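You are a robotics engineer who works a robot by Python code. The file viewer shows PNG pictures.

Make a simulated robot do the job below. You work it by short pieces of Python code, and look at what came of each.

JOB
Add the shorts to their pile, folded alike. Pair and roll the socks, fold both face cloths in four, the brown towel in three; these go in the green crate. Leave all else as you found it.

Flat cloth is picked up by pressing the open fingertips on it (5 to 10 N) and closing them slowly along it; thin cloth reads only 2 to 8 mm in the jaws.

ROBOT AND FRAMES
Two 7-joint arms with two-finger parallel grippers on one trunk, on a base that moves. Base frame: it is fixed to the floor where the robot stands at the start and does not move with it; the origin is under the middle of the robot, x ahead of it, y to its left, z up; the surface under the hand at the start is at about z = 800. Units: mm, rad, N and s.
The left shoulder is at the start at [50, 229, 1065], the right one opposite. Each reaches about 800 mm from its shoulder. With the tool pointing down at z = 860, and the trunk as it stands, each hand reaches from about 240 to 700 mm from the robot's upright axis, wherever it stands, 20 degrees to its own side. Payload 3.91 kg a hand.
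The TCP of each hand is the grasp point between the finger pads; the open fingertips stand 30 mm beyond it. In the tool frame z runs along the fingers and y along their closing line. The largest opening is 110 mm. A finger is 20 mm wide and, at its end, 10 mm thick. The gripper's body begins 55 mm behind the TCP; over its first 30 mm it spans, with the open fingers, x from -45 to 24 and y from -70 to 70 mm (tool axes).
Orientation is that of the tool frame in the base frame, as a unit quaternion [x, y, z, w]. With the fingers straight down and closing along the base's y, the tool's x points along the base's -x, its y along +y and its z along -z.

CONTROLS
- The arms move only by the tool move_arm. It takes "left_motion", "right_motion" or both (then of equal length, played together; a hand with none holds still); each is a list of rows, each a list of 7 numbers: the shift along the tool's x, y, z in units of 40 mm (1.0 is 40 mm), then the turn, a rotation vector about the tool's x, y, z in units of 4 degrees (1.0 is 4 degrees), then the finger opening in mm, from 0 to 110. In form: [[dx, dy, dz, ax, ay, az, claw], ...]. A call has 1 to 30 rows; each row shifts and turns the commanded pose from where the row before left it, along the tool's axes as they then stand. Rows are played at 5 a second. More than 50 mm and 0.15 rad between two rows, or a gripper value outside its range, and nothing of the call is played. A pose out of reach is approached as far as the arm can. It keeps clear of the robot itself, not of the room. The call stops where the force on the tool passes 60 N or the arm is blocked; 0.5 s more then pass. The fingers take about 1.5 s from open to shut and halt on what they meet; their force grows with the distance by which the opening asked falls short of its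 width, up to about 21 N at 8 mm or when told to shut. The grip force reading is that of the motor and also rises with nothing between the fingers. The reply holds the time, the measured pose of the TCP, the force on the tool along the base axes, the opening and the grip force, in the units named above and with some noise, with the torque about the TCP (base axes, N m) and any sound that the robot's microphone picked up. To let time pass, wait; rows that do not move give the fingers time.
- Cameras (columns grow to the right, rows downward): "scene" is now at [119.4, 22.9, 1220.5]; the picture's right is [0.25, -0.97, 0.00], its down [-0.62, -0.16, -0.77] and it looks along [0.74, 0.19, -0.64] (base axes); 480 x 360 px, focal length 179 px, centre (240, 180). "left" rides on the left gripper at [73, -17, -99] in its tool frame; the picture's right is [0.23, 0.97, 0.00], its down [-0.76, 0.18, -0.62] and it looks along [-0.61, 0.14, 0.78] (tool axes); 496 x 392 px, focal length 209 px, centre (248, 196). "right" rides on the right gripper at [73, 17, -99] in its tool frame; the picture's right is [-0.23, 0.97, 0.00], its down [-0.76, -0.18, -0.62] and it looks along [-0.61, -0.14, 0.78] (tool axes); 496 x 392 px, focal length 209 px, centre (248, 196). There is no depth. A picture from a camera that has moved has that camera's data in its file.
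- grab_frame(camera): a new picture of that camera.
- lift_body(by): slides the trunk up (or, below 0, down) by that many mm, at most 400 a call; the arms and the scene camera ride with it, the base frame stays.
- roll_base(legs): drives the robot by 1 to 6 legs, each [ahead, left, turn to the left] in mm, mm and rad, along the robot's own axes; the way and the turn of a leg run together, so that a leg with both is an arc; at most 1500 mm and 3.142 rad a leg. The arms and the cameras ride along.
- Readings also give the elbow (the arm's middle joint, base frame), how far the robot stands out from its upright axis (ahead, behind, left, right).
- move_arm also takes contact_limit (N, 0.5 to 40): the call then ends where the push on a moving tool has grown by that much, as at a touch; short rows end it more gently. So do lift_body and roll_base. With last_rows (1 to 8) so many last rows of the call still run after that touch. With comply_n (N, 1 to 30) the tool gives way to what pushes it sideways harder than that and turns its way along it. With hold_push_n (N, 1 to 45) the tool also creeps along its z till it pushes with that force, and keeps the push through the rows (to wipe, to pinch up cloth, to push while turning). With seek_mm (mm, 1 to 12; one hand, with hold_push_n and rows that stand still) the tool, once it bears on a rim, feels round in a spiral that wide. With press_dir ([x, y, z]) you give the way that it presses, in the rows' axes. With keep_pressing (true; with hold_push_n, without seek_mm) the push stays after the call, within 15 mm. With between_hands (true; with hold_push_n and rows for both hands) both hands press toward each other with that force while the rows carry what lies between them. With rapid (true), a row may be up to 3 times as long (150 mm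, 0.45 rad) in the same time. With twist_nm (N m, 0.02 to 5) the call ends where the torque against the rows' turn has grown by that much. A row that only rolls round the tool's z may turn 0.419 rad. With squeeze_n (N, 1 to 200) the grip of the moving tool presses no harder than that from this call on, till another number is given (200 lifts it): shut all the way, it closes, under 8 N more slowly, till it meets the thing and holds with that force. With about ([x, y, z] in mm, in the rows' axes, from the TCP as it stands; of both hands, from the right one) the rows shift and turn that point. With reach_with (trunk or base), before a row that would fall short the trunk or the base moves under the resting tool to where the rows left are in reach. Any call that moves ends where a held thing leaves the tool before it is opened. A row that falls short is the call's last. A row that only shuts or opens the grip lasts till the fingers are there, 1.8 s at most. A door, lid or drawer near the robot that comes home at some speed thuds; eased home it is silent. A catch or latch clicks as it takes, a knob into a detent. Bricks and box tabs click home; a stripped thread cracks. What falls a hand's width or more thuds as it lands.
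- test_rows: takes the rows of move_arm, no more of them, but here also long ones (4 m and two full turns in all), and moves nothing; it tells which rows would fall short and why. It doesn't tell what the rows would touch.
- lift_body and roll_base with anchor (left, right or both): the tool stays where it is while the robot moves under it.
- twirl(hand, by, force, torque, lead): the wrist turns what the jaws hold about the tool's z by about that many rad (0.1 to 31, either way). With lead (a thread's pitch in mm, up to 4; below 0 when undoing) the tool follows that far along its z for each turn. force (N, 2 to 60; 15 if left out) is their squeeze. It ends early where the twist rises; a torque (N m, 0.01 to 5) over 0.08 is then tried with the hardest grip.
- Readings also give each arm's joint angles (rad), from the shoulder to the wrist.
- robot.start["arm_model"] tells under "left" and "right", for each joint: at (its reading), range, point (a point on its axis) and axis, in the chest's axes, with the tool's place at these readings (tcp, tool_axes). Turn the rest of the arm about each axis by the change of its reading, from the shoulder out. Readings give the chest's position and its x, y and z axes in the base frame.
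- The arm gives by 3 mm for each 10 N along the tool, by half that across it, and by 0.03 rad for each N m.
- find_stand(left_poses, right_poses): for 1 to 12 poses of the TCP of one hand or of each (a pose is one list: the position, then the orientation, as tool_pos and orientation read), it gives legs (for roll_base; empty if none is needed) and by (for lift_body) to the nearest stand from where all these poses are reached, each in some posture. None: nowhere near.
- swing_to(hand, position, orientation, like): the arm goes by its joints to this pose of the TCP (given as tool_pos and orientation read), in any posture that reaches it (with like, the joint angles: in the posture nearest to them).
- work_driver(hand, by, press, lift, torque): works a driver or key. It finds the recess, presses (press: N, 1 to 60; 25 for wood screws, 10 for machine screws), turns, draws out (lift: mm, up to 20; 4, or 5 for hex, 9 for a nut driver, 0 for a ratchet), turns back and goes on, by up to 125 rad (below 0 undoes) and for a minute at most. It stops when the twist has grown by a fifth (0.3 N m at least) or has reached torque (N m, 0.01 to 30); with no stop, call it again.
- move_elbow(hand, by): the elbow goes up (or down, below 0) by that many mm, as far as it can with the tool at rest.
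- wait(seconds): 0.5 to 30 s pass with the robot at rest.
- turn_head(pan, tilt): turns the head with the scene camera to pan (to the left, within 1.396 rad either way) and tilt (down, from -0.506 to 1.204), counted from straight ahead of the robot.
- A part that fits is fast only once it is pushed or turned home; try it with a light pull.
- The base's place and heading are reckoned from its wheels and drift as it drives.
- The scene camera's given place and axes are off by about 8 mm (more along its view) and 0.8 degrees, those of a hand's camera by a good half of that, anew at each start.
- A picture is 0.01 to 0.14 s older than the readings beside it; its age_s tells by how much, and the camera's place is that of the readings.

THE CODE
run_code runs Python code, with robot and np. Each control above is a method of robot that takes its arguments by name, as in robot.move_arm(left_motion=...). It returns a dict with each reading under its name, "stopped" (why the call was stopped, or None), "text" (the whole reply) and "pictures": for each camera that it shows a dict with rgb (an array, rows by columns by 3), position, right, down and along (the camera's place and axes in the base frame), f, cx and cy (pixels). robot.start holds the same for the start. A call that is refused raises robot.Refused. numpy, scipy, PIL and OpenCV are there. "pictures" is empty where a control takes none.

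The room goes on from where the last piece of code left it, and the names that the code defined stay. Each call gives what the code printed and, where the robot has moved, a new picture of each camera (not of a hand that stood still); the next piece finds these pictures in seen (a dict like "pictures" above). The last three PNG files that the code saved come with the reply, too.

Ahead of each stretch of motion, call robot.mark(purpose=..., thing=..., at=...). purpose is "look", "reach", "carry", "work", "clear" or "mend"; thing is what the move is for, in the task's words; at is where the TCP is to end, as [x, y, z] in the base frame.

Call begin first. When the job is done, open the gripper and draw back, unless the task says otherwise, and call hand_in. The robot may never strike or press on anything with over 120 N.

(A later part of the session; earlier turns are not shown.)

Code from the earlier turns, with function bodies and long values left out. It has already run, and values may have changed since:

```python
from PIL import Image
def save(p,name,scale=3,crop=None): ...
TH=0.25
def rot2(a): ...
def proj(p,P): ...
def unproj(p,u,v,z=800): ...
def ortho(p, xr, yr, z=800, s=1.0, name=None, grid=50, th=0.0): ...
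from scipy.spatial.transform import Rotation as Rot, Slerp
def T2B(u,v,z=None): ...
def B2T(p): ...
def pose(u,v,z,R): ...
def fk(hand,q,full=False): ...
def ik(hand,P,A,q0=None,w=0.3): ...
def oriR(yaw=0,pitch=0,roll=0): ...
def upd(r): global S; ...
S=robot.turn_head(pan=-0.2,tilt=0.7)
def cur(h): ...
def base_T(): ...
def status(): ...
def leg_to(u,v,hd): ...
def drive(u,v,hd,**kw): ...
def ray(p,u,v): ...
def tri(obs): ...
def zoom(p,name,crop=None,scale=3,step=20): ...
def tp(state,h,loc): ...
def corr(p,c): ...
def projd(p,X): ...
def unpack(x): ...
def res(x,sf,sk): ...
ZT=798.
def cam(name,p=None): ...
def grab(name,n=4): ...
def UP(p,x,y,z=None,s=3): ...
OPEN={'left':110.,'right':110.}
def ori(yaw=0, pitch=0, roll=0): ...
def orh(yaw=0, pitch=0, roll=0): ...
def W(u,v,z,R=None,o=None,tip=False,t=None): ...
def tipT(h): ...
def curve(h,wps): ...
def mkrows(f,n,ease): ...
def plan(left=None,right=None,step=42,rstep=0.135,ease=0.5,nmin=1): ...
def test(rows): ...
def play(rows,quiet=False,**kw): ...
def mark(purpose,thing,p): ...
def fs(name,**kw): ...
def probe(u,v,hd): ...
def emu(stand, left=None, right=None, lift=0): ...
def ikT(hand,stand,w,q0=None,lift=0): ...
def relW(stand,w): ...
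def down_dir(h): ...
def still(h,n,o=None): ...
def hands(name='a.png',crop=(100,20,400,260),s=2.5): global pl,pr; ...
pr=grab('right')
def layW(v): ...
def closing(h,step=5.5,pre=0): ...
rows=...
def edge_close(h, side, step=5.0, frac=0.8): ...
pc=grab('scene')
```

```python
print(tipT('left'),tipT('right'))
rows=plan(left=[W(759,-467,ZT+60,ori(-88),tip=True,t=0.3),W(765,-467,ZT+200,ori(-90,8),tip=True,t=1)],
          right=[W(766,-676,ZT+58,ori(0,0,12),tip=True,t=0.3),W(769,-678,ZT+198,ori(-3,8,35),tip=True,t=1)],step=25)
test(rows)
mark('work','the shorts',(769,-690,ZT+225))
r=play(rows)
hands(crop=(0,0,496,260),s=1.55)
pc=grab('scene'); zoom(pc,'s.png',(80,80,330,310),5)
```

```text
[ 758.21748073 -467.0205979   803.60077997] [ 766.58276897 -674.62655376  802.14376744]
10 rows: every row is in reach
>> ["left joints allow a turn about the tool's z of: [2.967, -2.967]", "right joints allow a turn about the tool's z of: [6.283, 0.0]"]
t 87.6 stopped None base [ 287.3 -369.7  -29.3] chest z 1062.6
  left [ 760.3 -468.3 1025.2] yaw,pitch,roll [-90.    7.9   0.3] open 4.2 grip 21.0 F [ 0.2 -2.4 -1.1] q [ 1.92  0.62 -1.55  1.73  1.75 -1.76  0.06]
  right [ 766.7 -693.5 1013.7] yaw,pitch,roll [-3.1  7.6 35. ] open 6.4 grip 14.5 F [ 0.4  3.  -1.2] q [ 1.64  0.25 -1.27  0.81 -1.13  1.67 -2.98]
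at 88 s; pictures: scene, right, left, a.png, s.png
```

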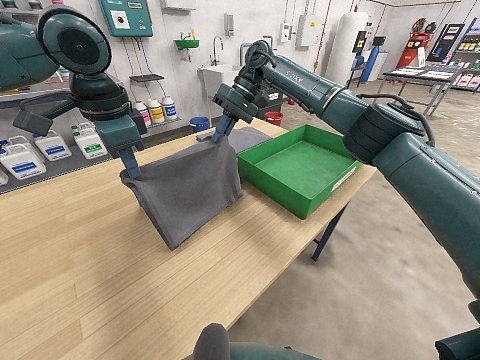

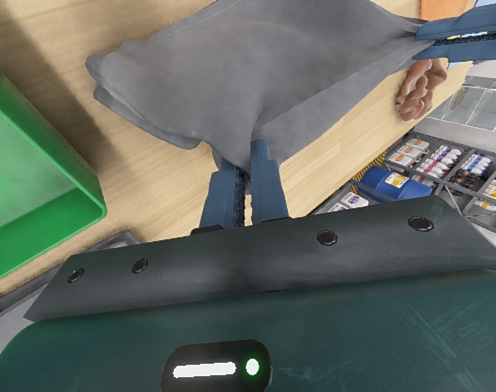

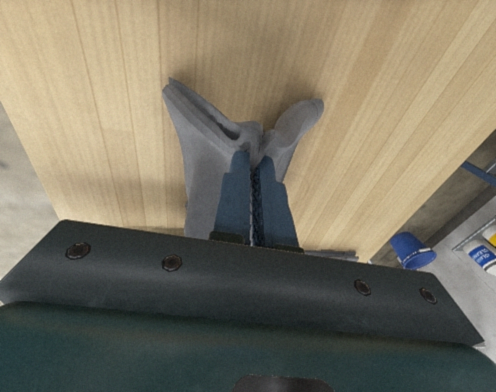

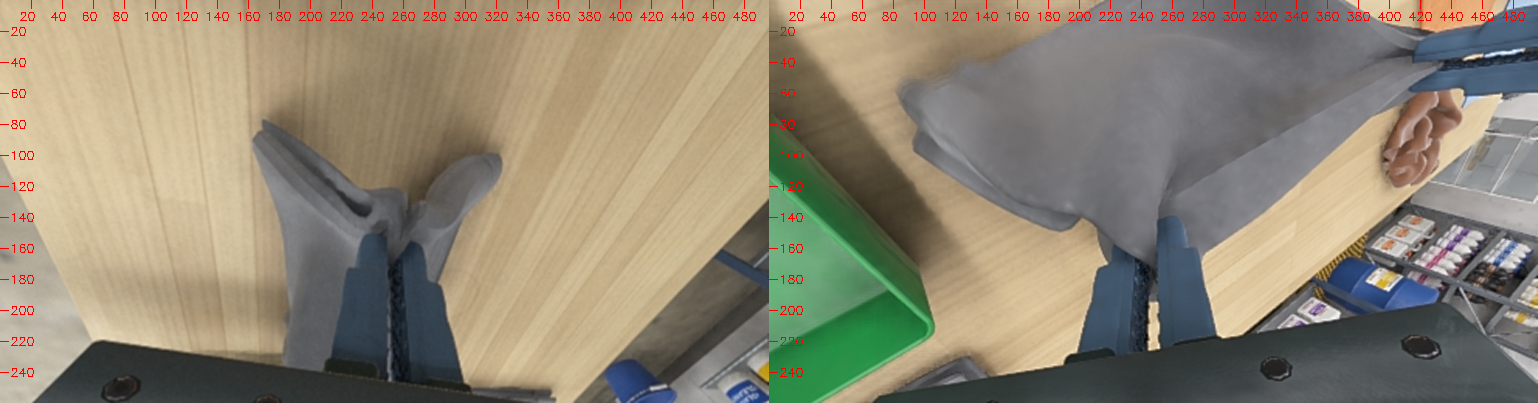

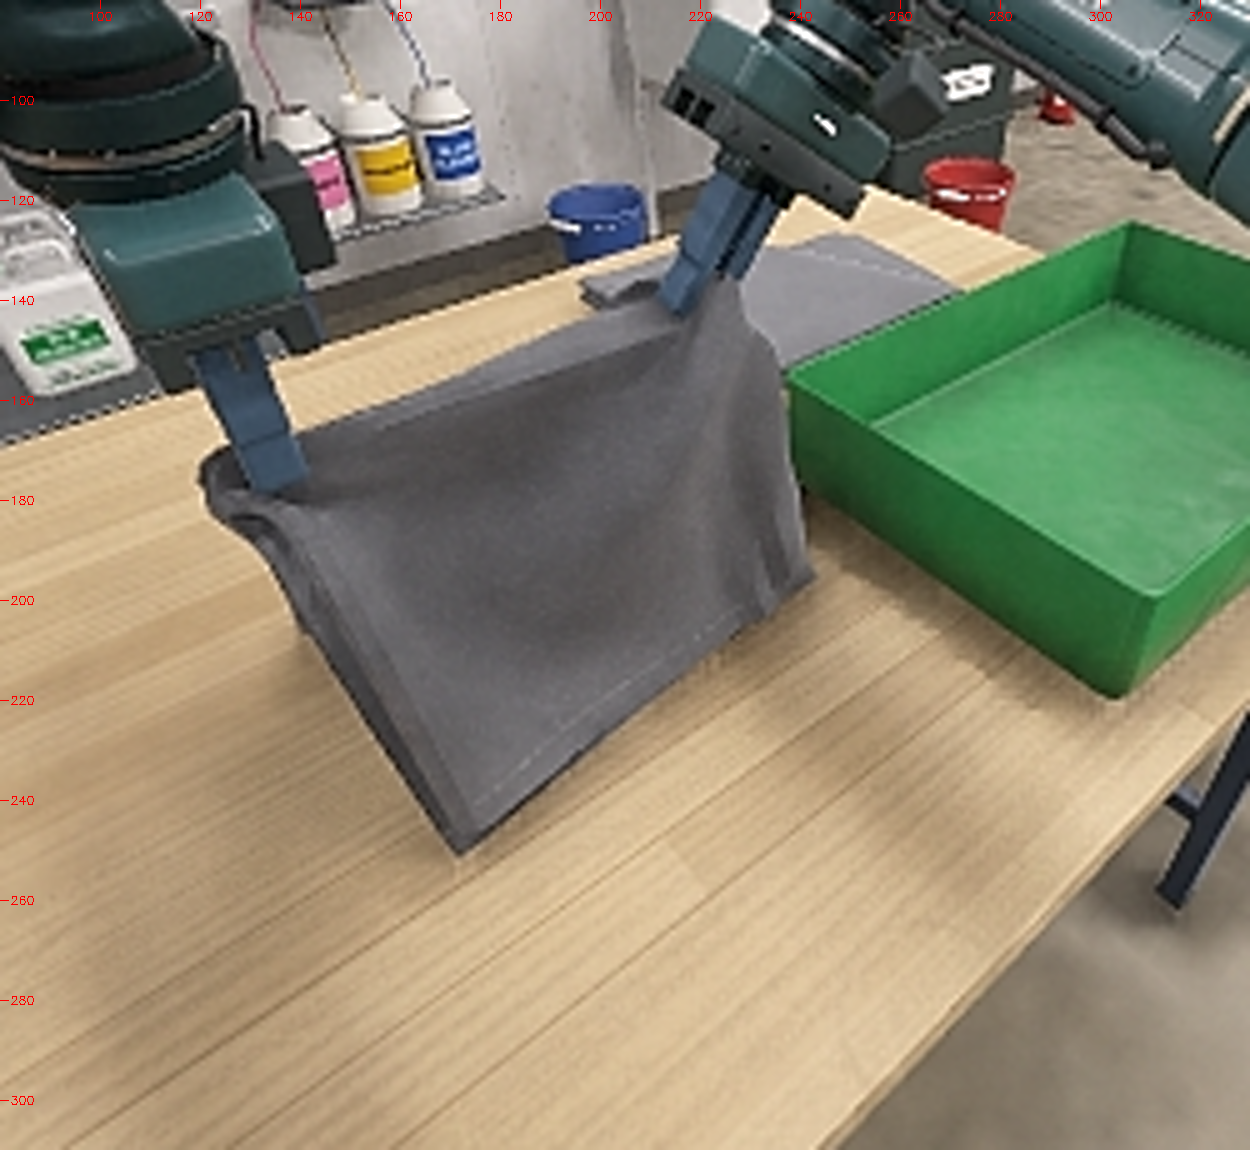

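```python
def pairW(c,yaw,pitch,sep,t,RL=(-90,0),RR=(-3,35)):
    Rz=Rot.from_euler('z',yaw,degrees=True); d=rot2(np.radians(yaw))@np.array([0,sep/2])
    return (W(c[0]+d[0],c[1]+d[1],c[2],Rz*ori(RL[0],pitch,RL[1]),tip=True,t=t),W(c[0]-d[0],c[1]-d[1],c[2],Rz*ori(RR[0],pitch,RR[1]),tip=True,t=t))
st2=(343,-848,0)
cE=relW(st2,W(1030,-948,1180))['p']; hb=base_T()[2]; print(cE)
ks=[pairW((770,-578,1075),-2,14,205,0.22),pairW((790,-630,1150),-11,26,204,0.5),pairW((815,-715,1178),-21,37,204,0.77),pairW(cE,hb,45,204,1)]
rows=plan(left=[k[0] for k in ks],right=[k[1] for k in ks],step=28)
test(rows)
def lay(v0): return [pairW((1080,v0,1150),0,55,204,1),pairW((1135,v0,1085),0,62,204,1),pairW((1050,v0,985),0,45,204,1),pairW((990,v0,915),0,35,204,1),pairW((935,v0,850),0,25,204,1)]
print(emu(st2,[k[0] for k in lay(-948)],[k[1] for k in lay(-948)]))
```

```text
[ 837.60896138 -792.86750611 1180.        ]
17 rows: every row is in reach
right hand would fall short: row 1, 2, 3 (row 1: joint 7 at its end (1 is at the shoulder); short by 166.0 mm and 0.611 rad; another posture of the arm reaches the last pose; with reach_with the robot looks for a place from which the rows are in reach)
at 88 s; pictures: scene
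```

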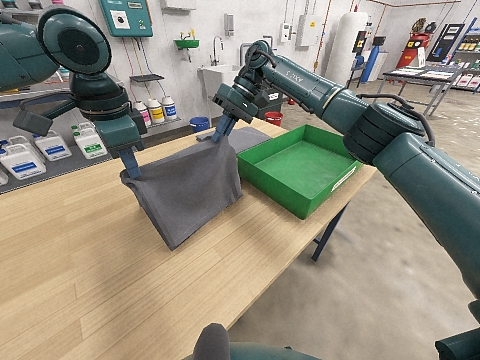

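```python
def seq(RR,v0=-948,top=62):
    return [pairW((1030,v0,1180),0,45,204,1,RR=RR),pairW((1085,v0,1140),0,top-7,204,1,RR=RR),pairW((1135,v0,1085),0,top,204,1,RR=RR),pairW((1095,v0,1030),0,top-8,204,1,RR=RR),pairW((1050,v0,985),0,45,204,1,RR=RR),pairW((990,v0,915),0,35,204,1,RR=RR),pairW((935,v0,850),0,25,204,1,RR=RR)]
for RR in [(-3,35),(-3,20),(-25,35),(-25,20),(-40,25)]:
  for lift in (0,100):
    ks2=seq(RR); q=np.array(S['right_joint angles']); o=[]
    for k in ks2:
        q,e=ikT('right',st2,k[1],q,lift); o.append((round(e),round(q[6],1)))
    print(RR,lift,[(a,float(b)) for a,b in o],emu(st2,[k[0] for k in ks2],[k[1] for k in ks2],lift)[:130])
```

```text
(-3, 35) 0 [(3, -3.0), (23, -3.0), (41, -3.0), (26, -3.0), (9, -3.0), (0, -2.9), (0, -2.8)] right hand would fall short: row 2, 3, 4, 5 (row 2: joint 7 at its end (1 is at the shoulder); short by 66.0 mm and 0.175 rad; ano
(-3, 35) 100 [(0, -3.0), (22, -3.0), (42, -3.0), (30, -3.0), (18, -3.0), (6, -3.0), (0, -3.0)] right hand would fall short: row 2, 3, 4, 5, 6 (row 2: joint 7 at its end (1 is at the shoulder); short by 54.0 mm and 0.14 rad; a
(-3, 20) 0 [(0, -2.8), (0, -2.8), (0, -3.0), (0, -2.8), (0, -2.7), (0, -2.5), (0, -2.5)] every row is in reach
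(-3, 20) 100 [(0, -2.7), (0, -2.8), (0, -2.9), (0, -2.8), (0, -2.7), (0, -2.6), (0, -2.5)] every row is in reach
(-25, 35) 0 [(0, -2.6), (0, -2.8), (13, -3.0), (0, -2.9), (0, -2.7), (0, -2.5), (0, -2.4)] right hand would fall short: row 3 (row 3: joint 7 at its end (1 is at the shoulder); short by 32.0 mm and 0.052 rad; another post
(-25, 35) 100 [(0, -2.6), (0, -2.8), (17, -3.0), (1, -3.0), (0, -2.8), (0, -2.6), (0, -2.6)] right hand would fall short: row 3, 4 (row 3: joint 7 at its end (1 is at the shoulder); short by 35.0 mm and 0.052 rad; another p
(-25, 20) 0 [(0, -2.4), (0, -2.5), (0, -2.6), (0, -2.4), (0, -2.3), (0, -2.2), (0, -2.1)] every row is in reach
(-25, 20) 100 [(0, -2.3), (0, -2.4), (0, -2.5), (0, -2.4), (0, -2.3), (0, -2.2), (0, -2.1)] every row is in reach
(-40, 25) 0 [(0, -2.2), (0, -2.3), (0, -2.5), (0, -2.3), (0, -2.2), (0, -2.0), (0, -1.9)] every row is in reach
(-40, 25) 100 [(0, -2.1), (0, -2.3), (0, -2.5), (0, -2.3), (0, -2.2), (0, -2.1), (0, -2.0)] every row is in reach
at 88 s; pictures: scene
```

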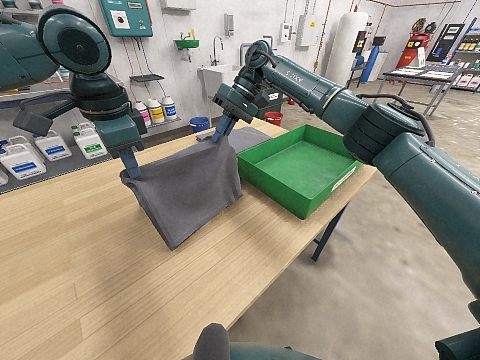

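```python
RRc=(-12,20)
ks=[pairW((770,-578,1075),-2,14,204,0.22,RR=(-5,31)),pairW((790,-630,1150),-11,26,202,0.5,RR=(-8,27)),pairW((815,-715,1178),-21,37,201,0.77,RR=(-10,23)),pairW(cE,hb,45,201,1,RR=RRc)]
rows=plan(left=[k[0] for k in ks],right=[k[1] for k in ks],step=26)
test(rows)
mark('carry','the shorts',(1010,-1050,1200))
r=play(rows)
pc=grab('scene'); save(pc,'s.png',3)
```

```text
18 rows: every row is in reach
>> ["left joints allow a turn about the tool's z of: [2.094, -3.84]", "right joints allow a turn about the tool's z of: [5.585, -0.349]"]
t 92.3 stopped None base [ 287.3 -369.7  -29.3] chest z 1062.7
  left [ 867.9 -695.  1200.3] yaw,pitch,roll [-111.7   41.1  -20.3] open 4.2 grip 20.8 F [ 0.7  0.4 -1.4] q [ 2.09 -0.12 -1.6   0.56  1.43 -1.35 -0.87]
  right [ 766.6 -881.2 1200.6] yaw,pitch,roll [-32.1  48.3  -1.7] open 6.2 grip 12.7 F [ 0.4  0.5 -1.3] q [ 1.95  0.54 -1.31  0.95 -1.55  1.28 -2.62]
at 92 s; pictures: scene, right, left, s.png
```

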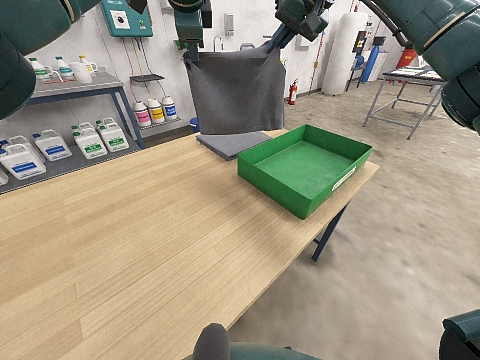

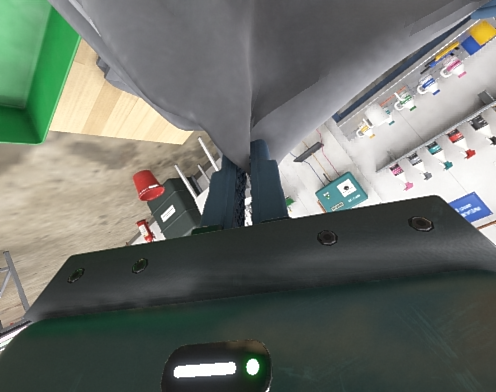

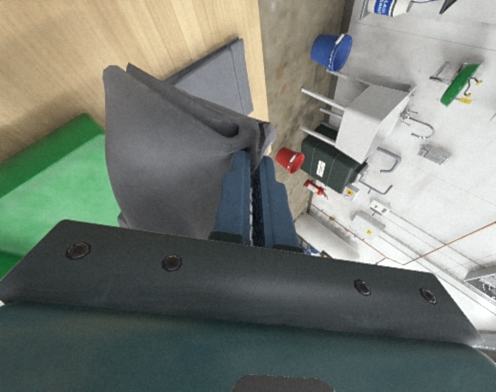

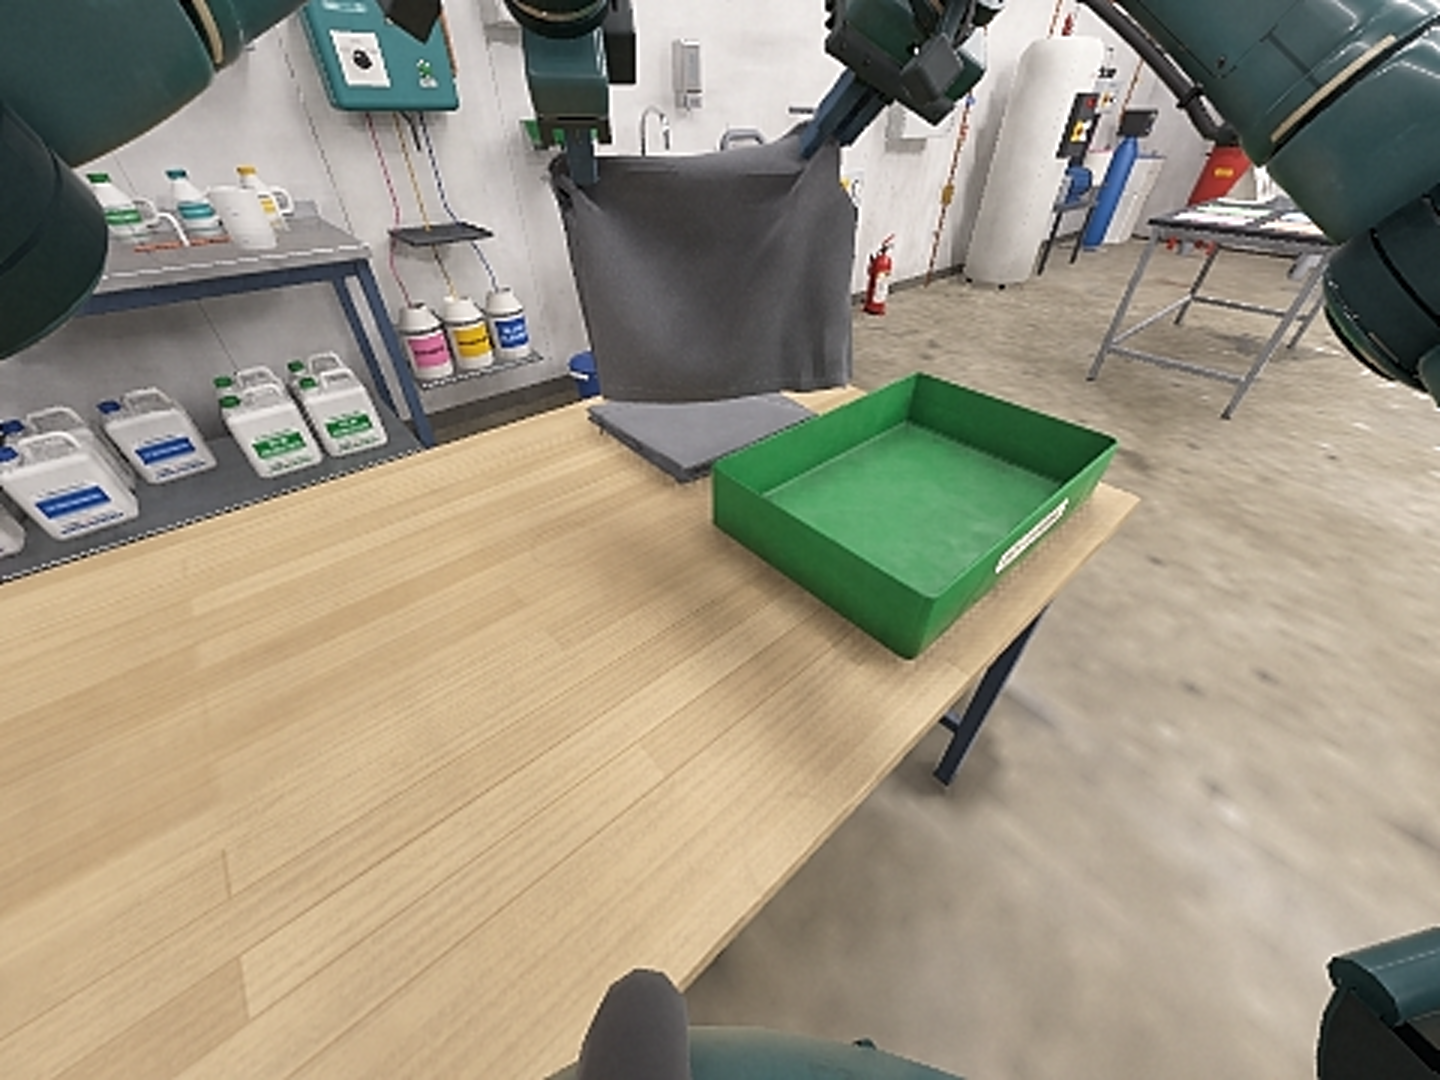

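```python
mark('carry','the shorts',(1010,-1050,1200))
r=drive(338,-842,0)
pc=grab('scene'); save(pc,'s.png',3)
pl=grab('left');pr=grab('right')
a=ortho(pc,(750,1300),(-1250,-700),z=824,s=1.3,th=TH)
b=ortho(pl,(750,1300),(-1250,-700),z=824,s=1.3,th=TH)
Image.fromarray(np.hstack([a,b])).save('o1.png')
```

```text
t 96.9 stopped None base [ 331.8 -857.9   -2.1] chest z 1062.9
  left [ 997.  -877.2 1200.3] yaw,pitch,roll [-91.2  44.9  -1.3] open 4.2 grip 21.2 F [ 0.4  1.1 -1.5] q [ 2.09 -0.12 -1.6   0.56  1.43 -1.35 -0.87]
  right [  993.5 -1088.8  1201.4] yaw,pitch,roll [-13.2  45.3  18.6] open 6.2 grip 13.0 F [ 0.4  0.7 -1.4] q [ 1.95  0.53 -1.31  0.95 -1.55  1.28 -2.62]
at 98 s; pictures: scene, right, left, s.png, o1.png
```

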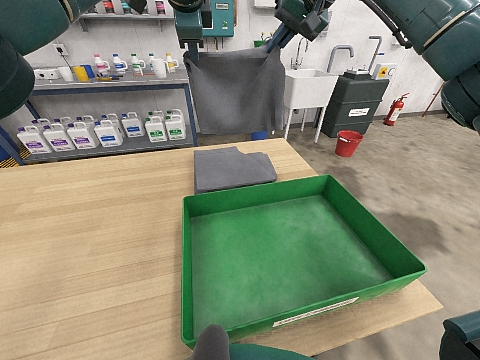

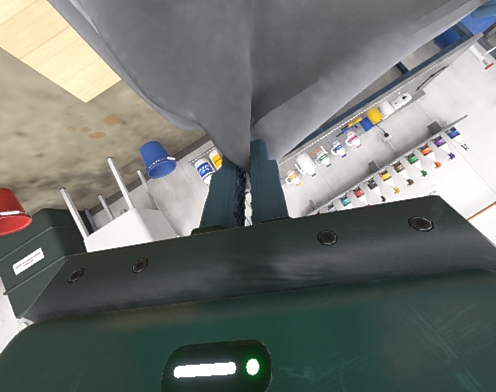

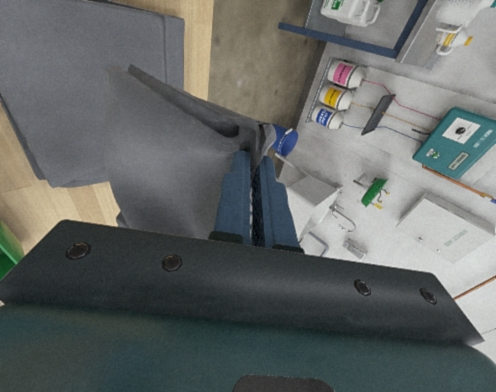

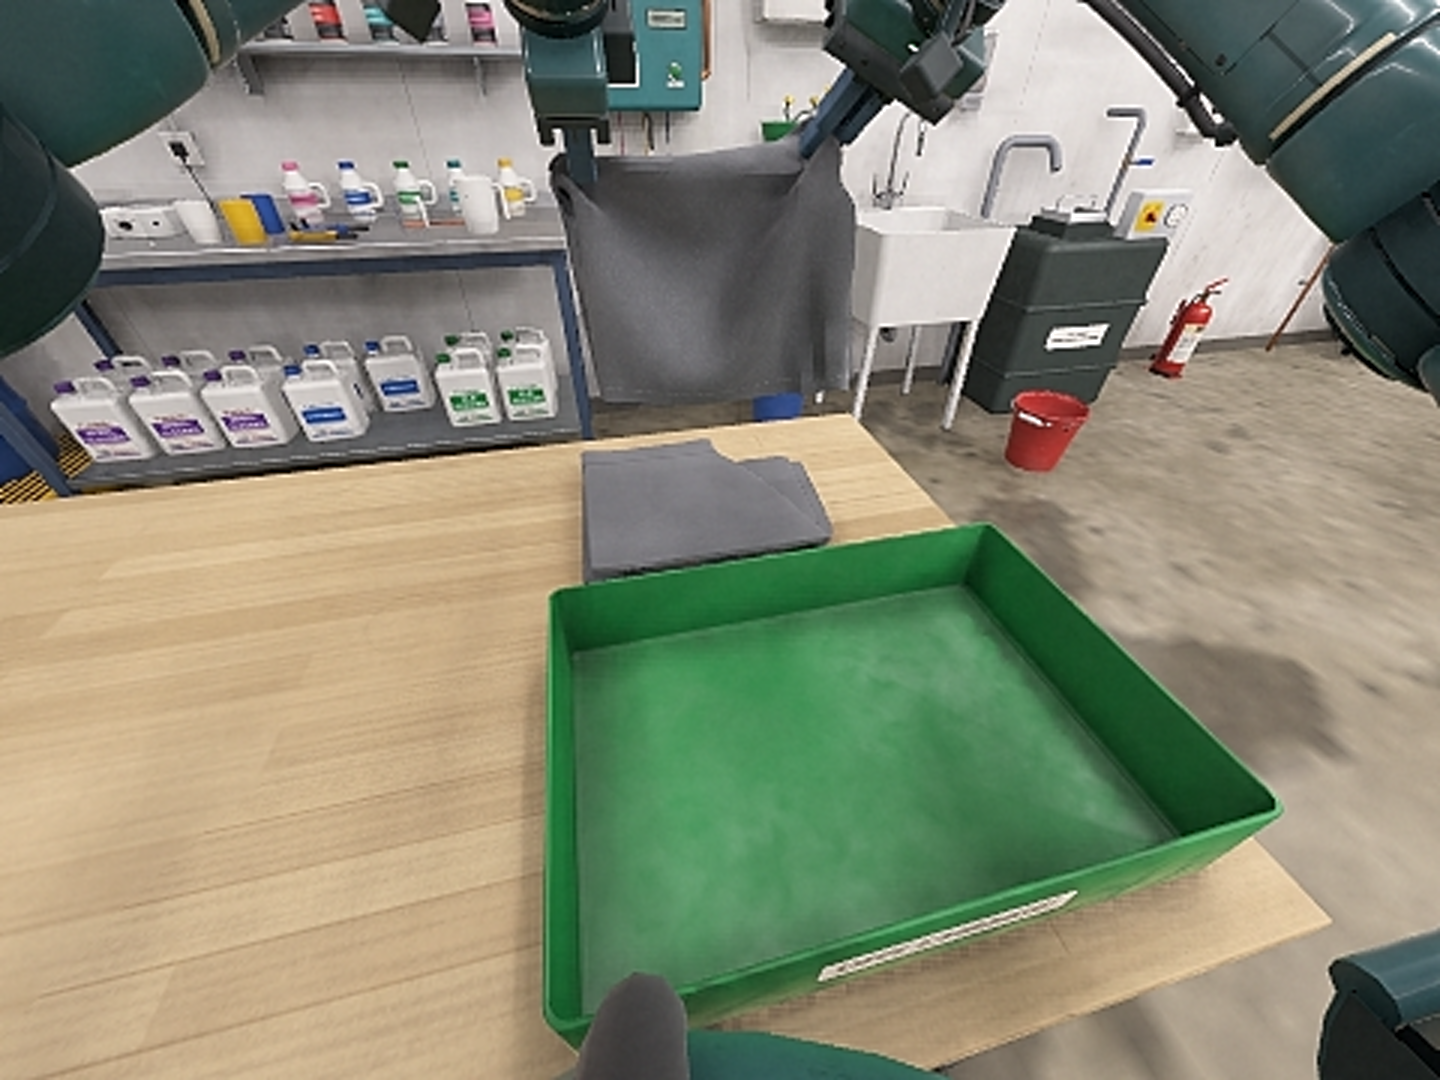

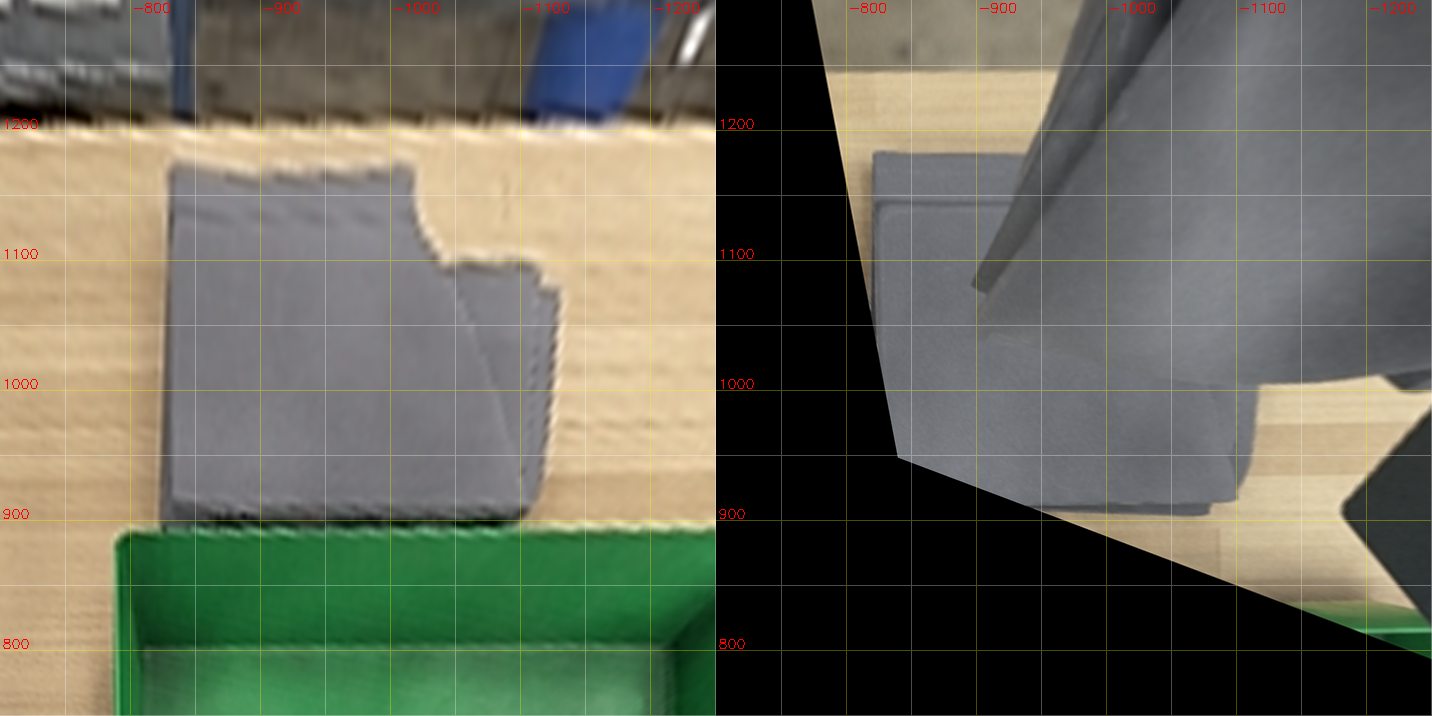

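```python
print(tipT('left').round(),tipT('right').round(),B2T(pl['position']).round())
for a,b in [((600,398),(103,67)),((600,398),(129,68)),((848,385),(117,218))]:
    X,e=tri([(pc,a[0]/3,a[1]/3),(pl,*b)]);print(B2T(X).round(),e)
zoom(pl,'a.png',(0,0,320,260),4)
v0=-949
ks=[pairW((1085,v0-10,1150),0,55,201,0.25,RR=RRc),pairW((1135,v0,1092),0,64,201,0.45,RR=RRc)]
ks+=[pairW((1095,v0,1035),0,56,201,0.6,RR=RRc),pairW((1045,v0,980),0,46,201,0.7,RR=RRc),pairW((985,v0,915),0,35,201,0.85,RR=RRc),pairW((930,v0,855),0,25,201,1,RR=RRc)]
rows=plan(left=[k[0] for k in ks],right=[k[1] for k in ks],step=45);test(rows)
```

```text
[1018. -878. 1179.] [ 1014. -1079.  1181.] [ 924. -807. 1254.]
[ 996. -867.  982.] [array([-0.1,  0. ]), array([0.1, 0.2])]
[1025. -868.  970.] [array([ 0.3, -0.1]), array([-0.4, -1.2])]
[  976. -1118.   966.] [array([-4.9,  4.4]), array([ 4.3, 11. ])]
21 rows: every row is in reach
at 99 s; pictures: scene, a.png
```

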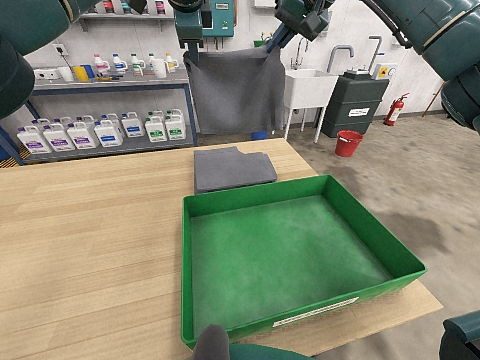

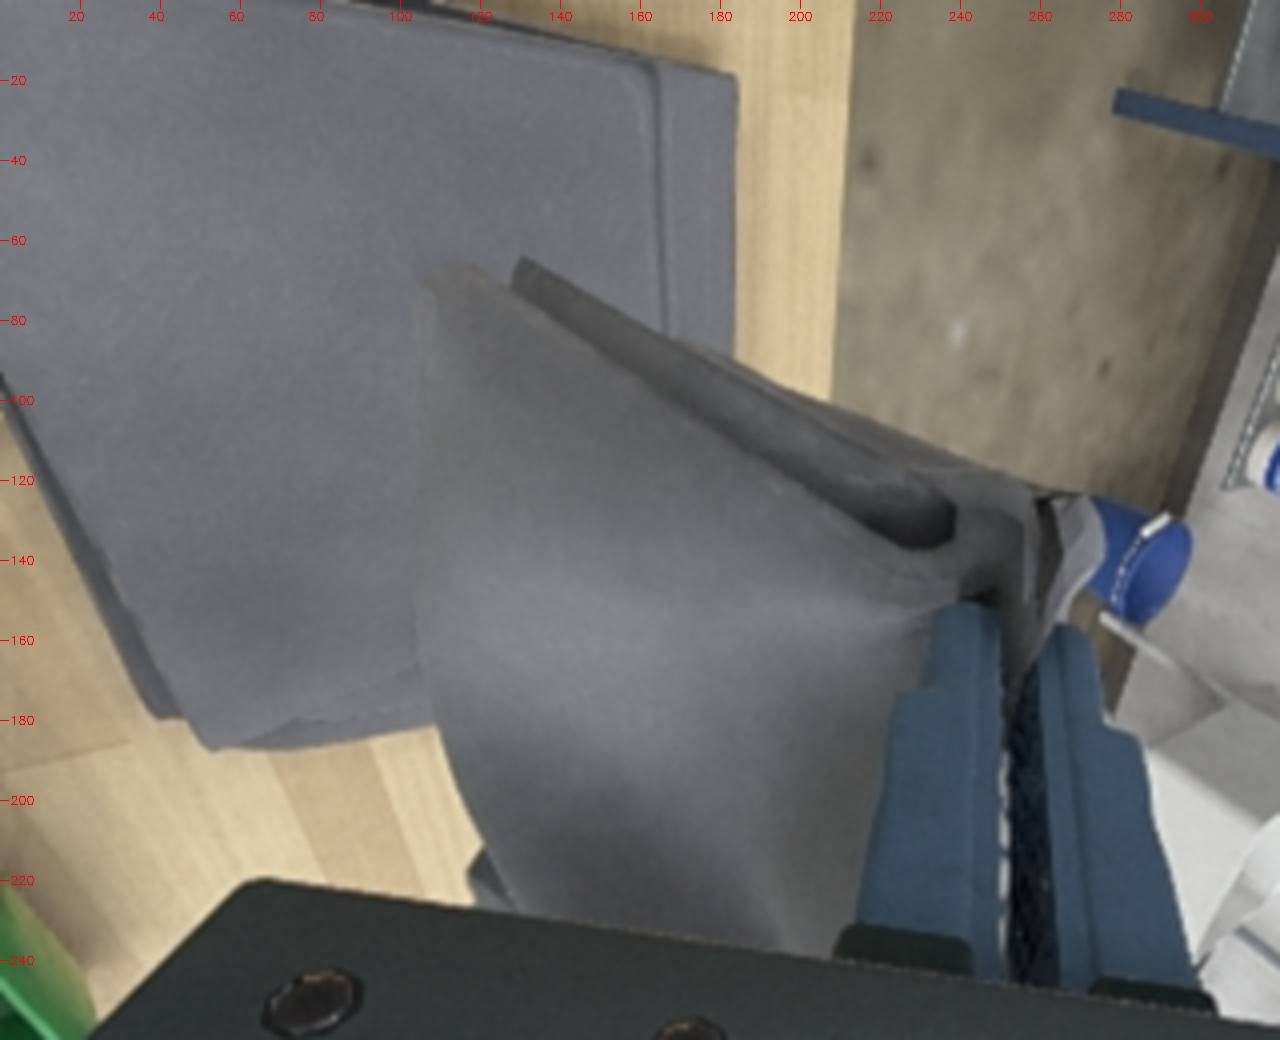

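```python
def mk(u0,top,rl):
    ks=[pairW((1095,v0-12,1150),0,57,201,0.28,RL=(-90,rl/2),RR=RRc),pairW((u0,v0,1082),0,top,201,0.5,RL=(-90,rl),RR=RRc)]
    return ks
for u0,top,rl in [(1160,68,0),(1160,68,-12),(1175,72,-12),(1185,76,-15),(1175,72,-18)]:
    ks=mk(u0,top,rl); ks[0][0]['t']=ks[0][1]['t']=0.55; ks[1][0]['t']=ks[1][1]['t']=1
    rows=plan(left=[k[0] for k in ks],right=[k[1] for k in ks],step=30);print(u0,top,rl,end=' ');test(rows)
```

```text
1160 68 0 9 rows: left hand would fall short: row 8, 9 (row 8: the arm is stretched; short by 4.0 mm and 0.0 rad; the last pose is in reach with the trunk moved by 50.0 mm; with reach_with the robot looks for a place from which the rows are in reach)
right hand would fall short: row 8, 9 (row 8: joint 7 at its end (1 is at the shoulder); short by 6.0 mm and 0.017 rad; another posture of the arm reaches the last pose; with reach_with the robot looks for a place from which the rows are in reach)
1160 68 -12 9 rows: right hand would fall short: row 8, 9 (row 8: joint 7 at its end (1 is at the shoulder); short by 6.0 mm and 0.017 rad; another posture of the arm reaches the last pose; with reach_with the robot looks for a place from which the rows are in reach)
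1175 72 -12 9 rows: right hand would fall short: row 8, 9 (row 8: joint 7 at its end (1 is at the shoulder); short by 23.0 mm and 0.052 rad; another posture of the arm reaches the last pose; with reach_with the robot looks for a place from which the rows are in reach)
1185 76 -15 10 rows: left hand would fall short: row 10 (row 10: the arm is stretched; short by 9.0 mm and 0.017 rad; the last pose is in reach with the trunk moved by 50.0 mm; with reach_with the robot looks for a place from which the rows are in reach)
right hand would fall short: row 8, 9, 10 (row 8: joint 7 at its end (1 is at the shoulder); short by 8.0 mm and 0.017 rad; the last pose is in reach with the trunk moved by 50.0 mm; with reach_with the robot looks for a place from which the rows are in reach)
1175 72 -18 10 rows: right hand would fall short: row 9, 10 (row 9: joint 7 at its end (1 is at the shoulder); short by 19.0 mm and 0.035 rad; another posture of the arm reaches the last pose; with reach_with the robot looks for a place from which the rows are in reach)
at 99 s; pictures: scene
```

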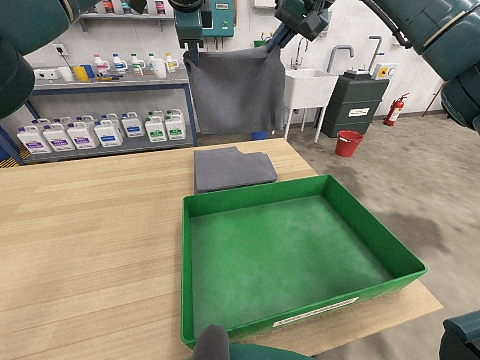

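```python
ks=[pairW((1095,v0-12,1150),0,57,200,0.55,RL=(-90,-7),RR=(-14,14)),pairW((1172,v0,1085),0,71,199,1,RL=(-90,-14),RR=(-16,8))]
rows=plan(left=[k[0] for k in ks],right=[k[1] for k in ks],step=22)
txt=robot.test_rows(left_motion=rows['left'],right_motion=rows['right'])['text'];print(txt)
if 'every row' in txt:
    mark('carry','the shorts',(1144,-1050,1095))
    r=play(rows)
    hands(crop=(0,0,496,260),s=1.55)
    pc=grab('scene'); zoom(pc,'s.png',(150,40,350,210),6)
```

```text
every row is in reach
>> ["left joints allow a turn about the tool's z of: [1.745, -4.363]", "right joints allow a turn about the tool's z of: [5.934, -0.524]"]
t 102.2 stopped None base [ 331.8 -858.2   -2.2] chest z 1062.9
  left [1144.9 -842.7 1096. ] yaw,pitch,roll [-89.8  71.2 -13.9] open 4.2 grip 20.8 F [ 0.4  0.4 -1.3] q [ 1.72 -0.15 -1.51  0.19  1.31 -0.49 -1.22]
  right [ 1143.  -1053.   1094.8] yaw,pitch,roll [-16.3  71.    8. ] open 6.2 grip 13.3 F [ 0.4  0.6 -1.5] q [ 1.69  0.22 -1.44  0.55 -1.92  0.53 -2.53]
at 103 s; pictures: scene, right, left, a.png, s.png
```

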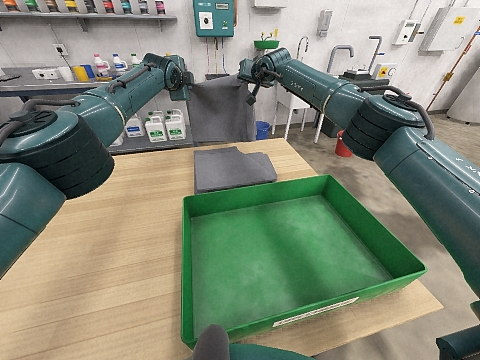

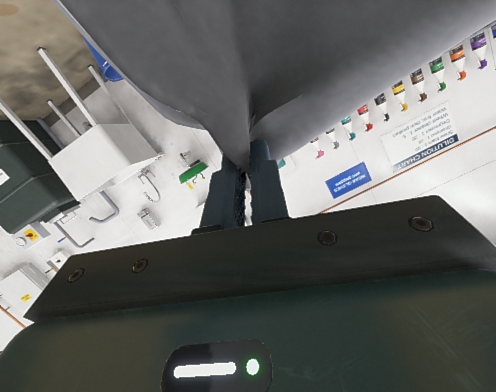

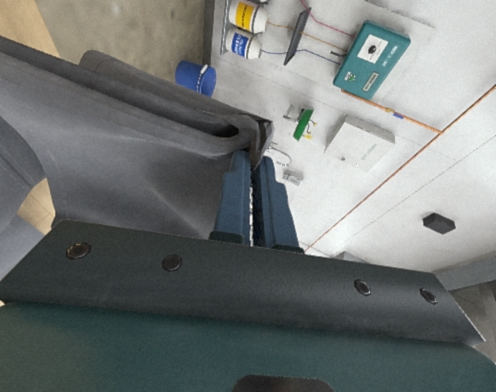

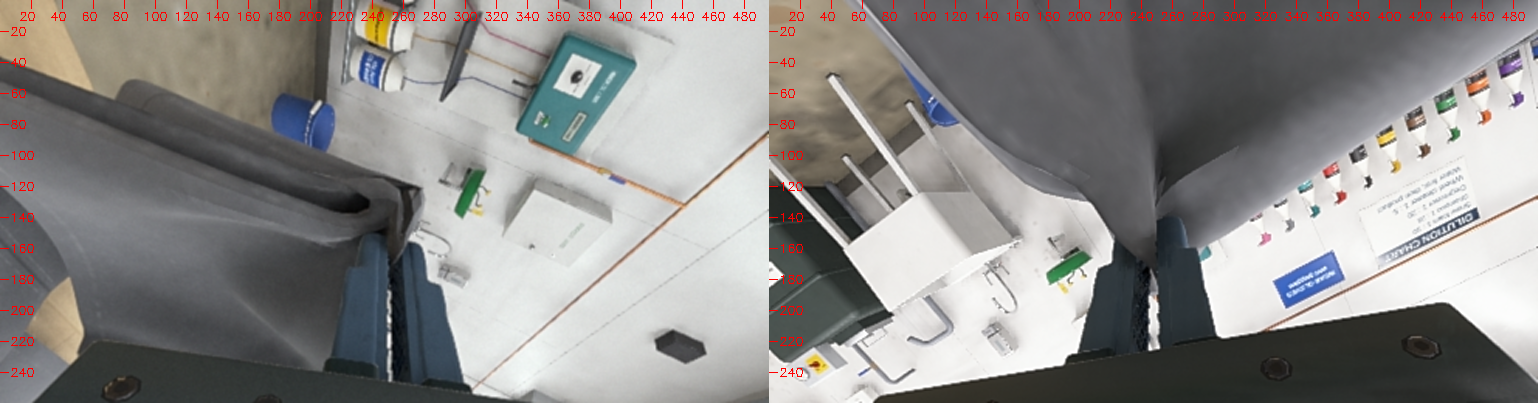

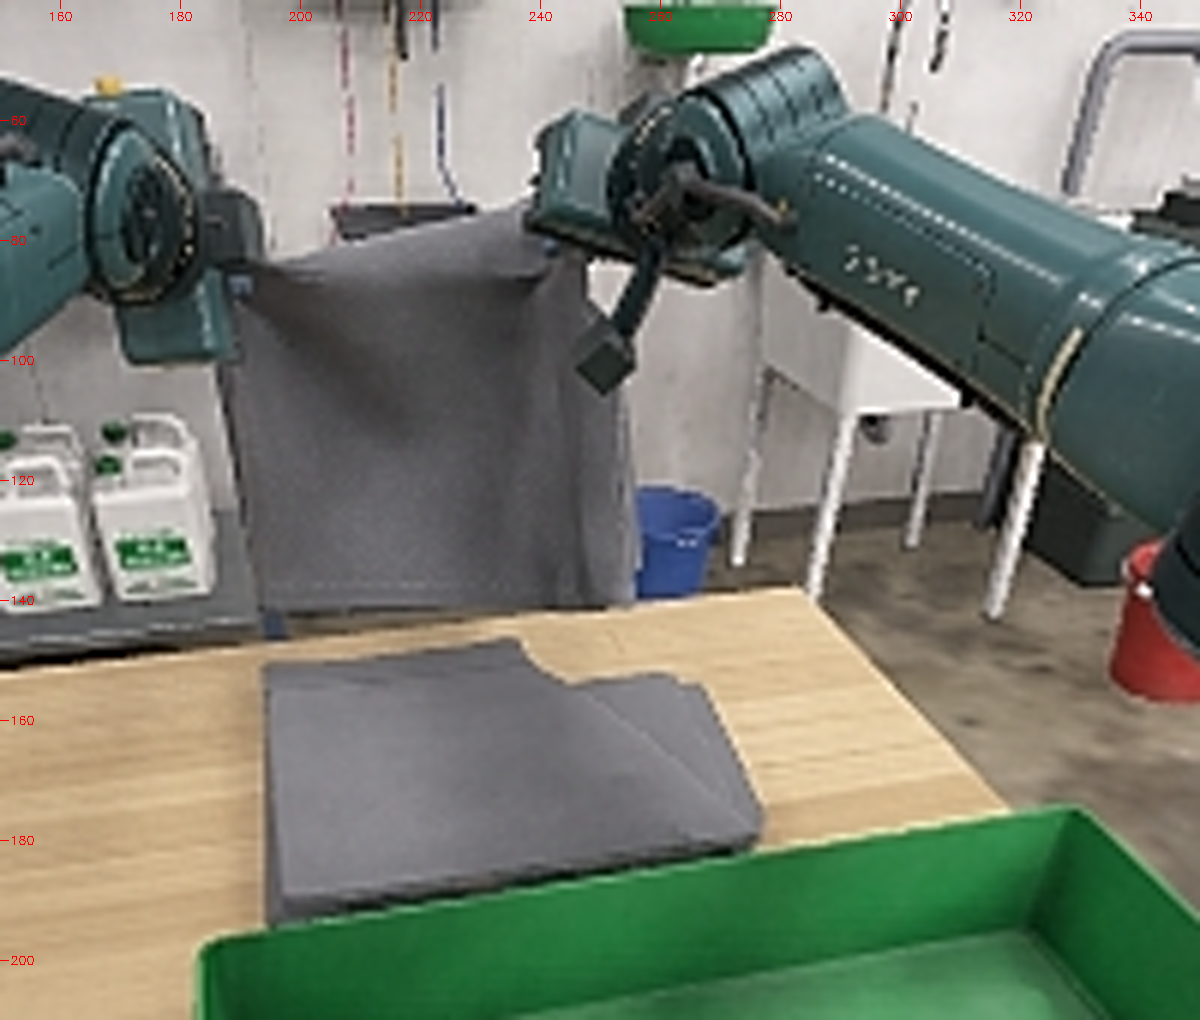

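```python
def on_v(p,x,y,v):
    o,d=ray(p,x,y);o=B2T(o);d=B2T(d);return (o+d*(v-o[1])/d[1]).round()
print(B2T(pl['position']).round())
for v in (-815,-825,-835): print(v,on_v(pl,88,52,v),on_v(pl,2,37,v),on_v(pl,270,122,v))
zoom(pl,'a.png',(0,0,300,260),4)
```

```text
[1072. -754. 1104.]
-815 [1166. -815.  980.] [1148. -815.  946.] [1174. -815. 1089.]
-825 [1182. -825.  960.] [1160. -825.  920.] [1191. -825. 1087.]
-835 [1198. -835.  939.] [1173. -835.  894.] [1208. -835. 1084.]
at 103 s; pictures: a.png
```

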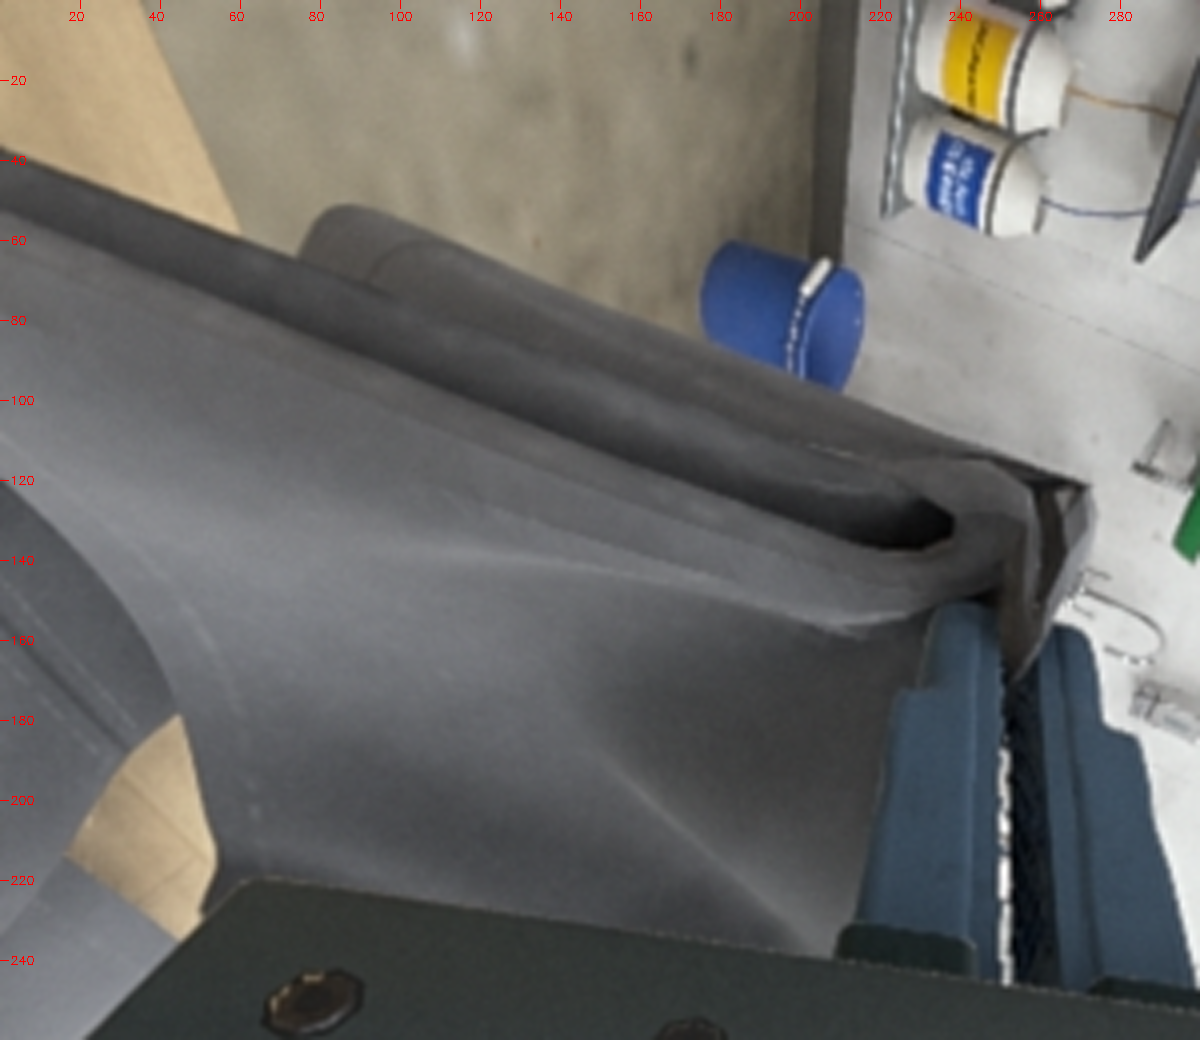

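```python
ks=[pairW((1160,v0,1036),0,65,199,0.28,RL=(-90,-11),RR=(-15,10)),pairW((1130,v0,1014),0,58,200,0.52,RL=(-90,-8),RR=(-14,13)),pairW((1098,v0,992),0,51,200,0.76,RL=(-90,-5),RR=(-12,16)),pairW((1072,v0,960),0,46,201,1,RL=(-90,-2),RR=(-10,18))]
rows=plan(left=[k[0] for k in ks],right=[k[1] for k in ks],step=20,ease=0.3)
txt=robot.test_rows(left_motion=rows['left'],right_motion=rows['right'])['text'];print(txt)
if 'every row' in txt:
    mark('carry','the shorts',(920,-1055,880))
    r=play(rows)
    hands(crop=(0,0,496,260),s=1.55)
    pc=grab('scene'); zoom(pc,'s.png',(150,60,350,230),6)
```

```text
every row is in reach
>> ["left joints allow a turn about the tool's z of: [2.443, -4.189]", "right joints allow a turn about the tool's z of: [5.76, -0.349]"]
t 107.0 stopped None base [ 331.8 -858.2   -2.2] chest z 1062.8
  left [1050.1 -847.1  981. ] yaw,pitch,roll [-90.2  46.   -1.9] open 4.0 grip 20.9 F [ 0.5  0.6 -0.4] q [ 1.75  0.08 -1.76  0.9   1.18 -1.02 -0.57]
  right [ 1052.6 -1059.2   979.6] yaw,pitch,roll [-9.9 46.2 17.9] open 6.2 grip 13.4 F [ 0.5  0.7 -0.9] q [ 1.57  0.52 -1.42  1.03 -1.7   0.86 -2.62]
at 107 s; pictures: scene, right, left, a.png, s.png
```

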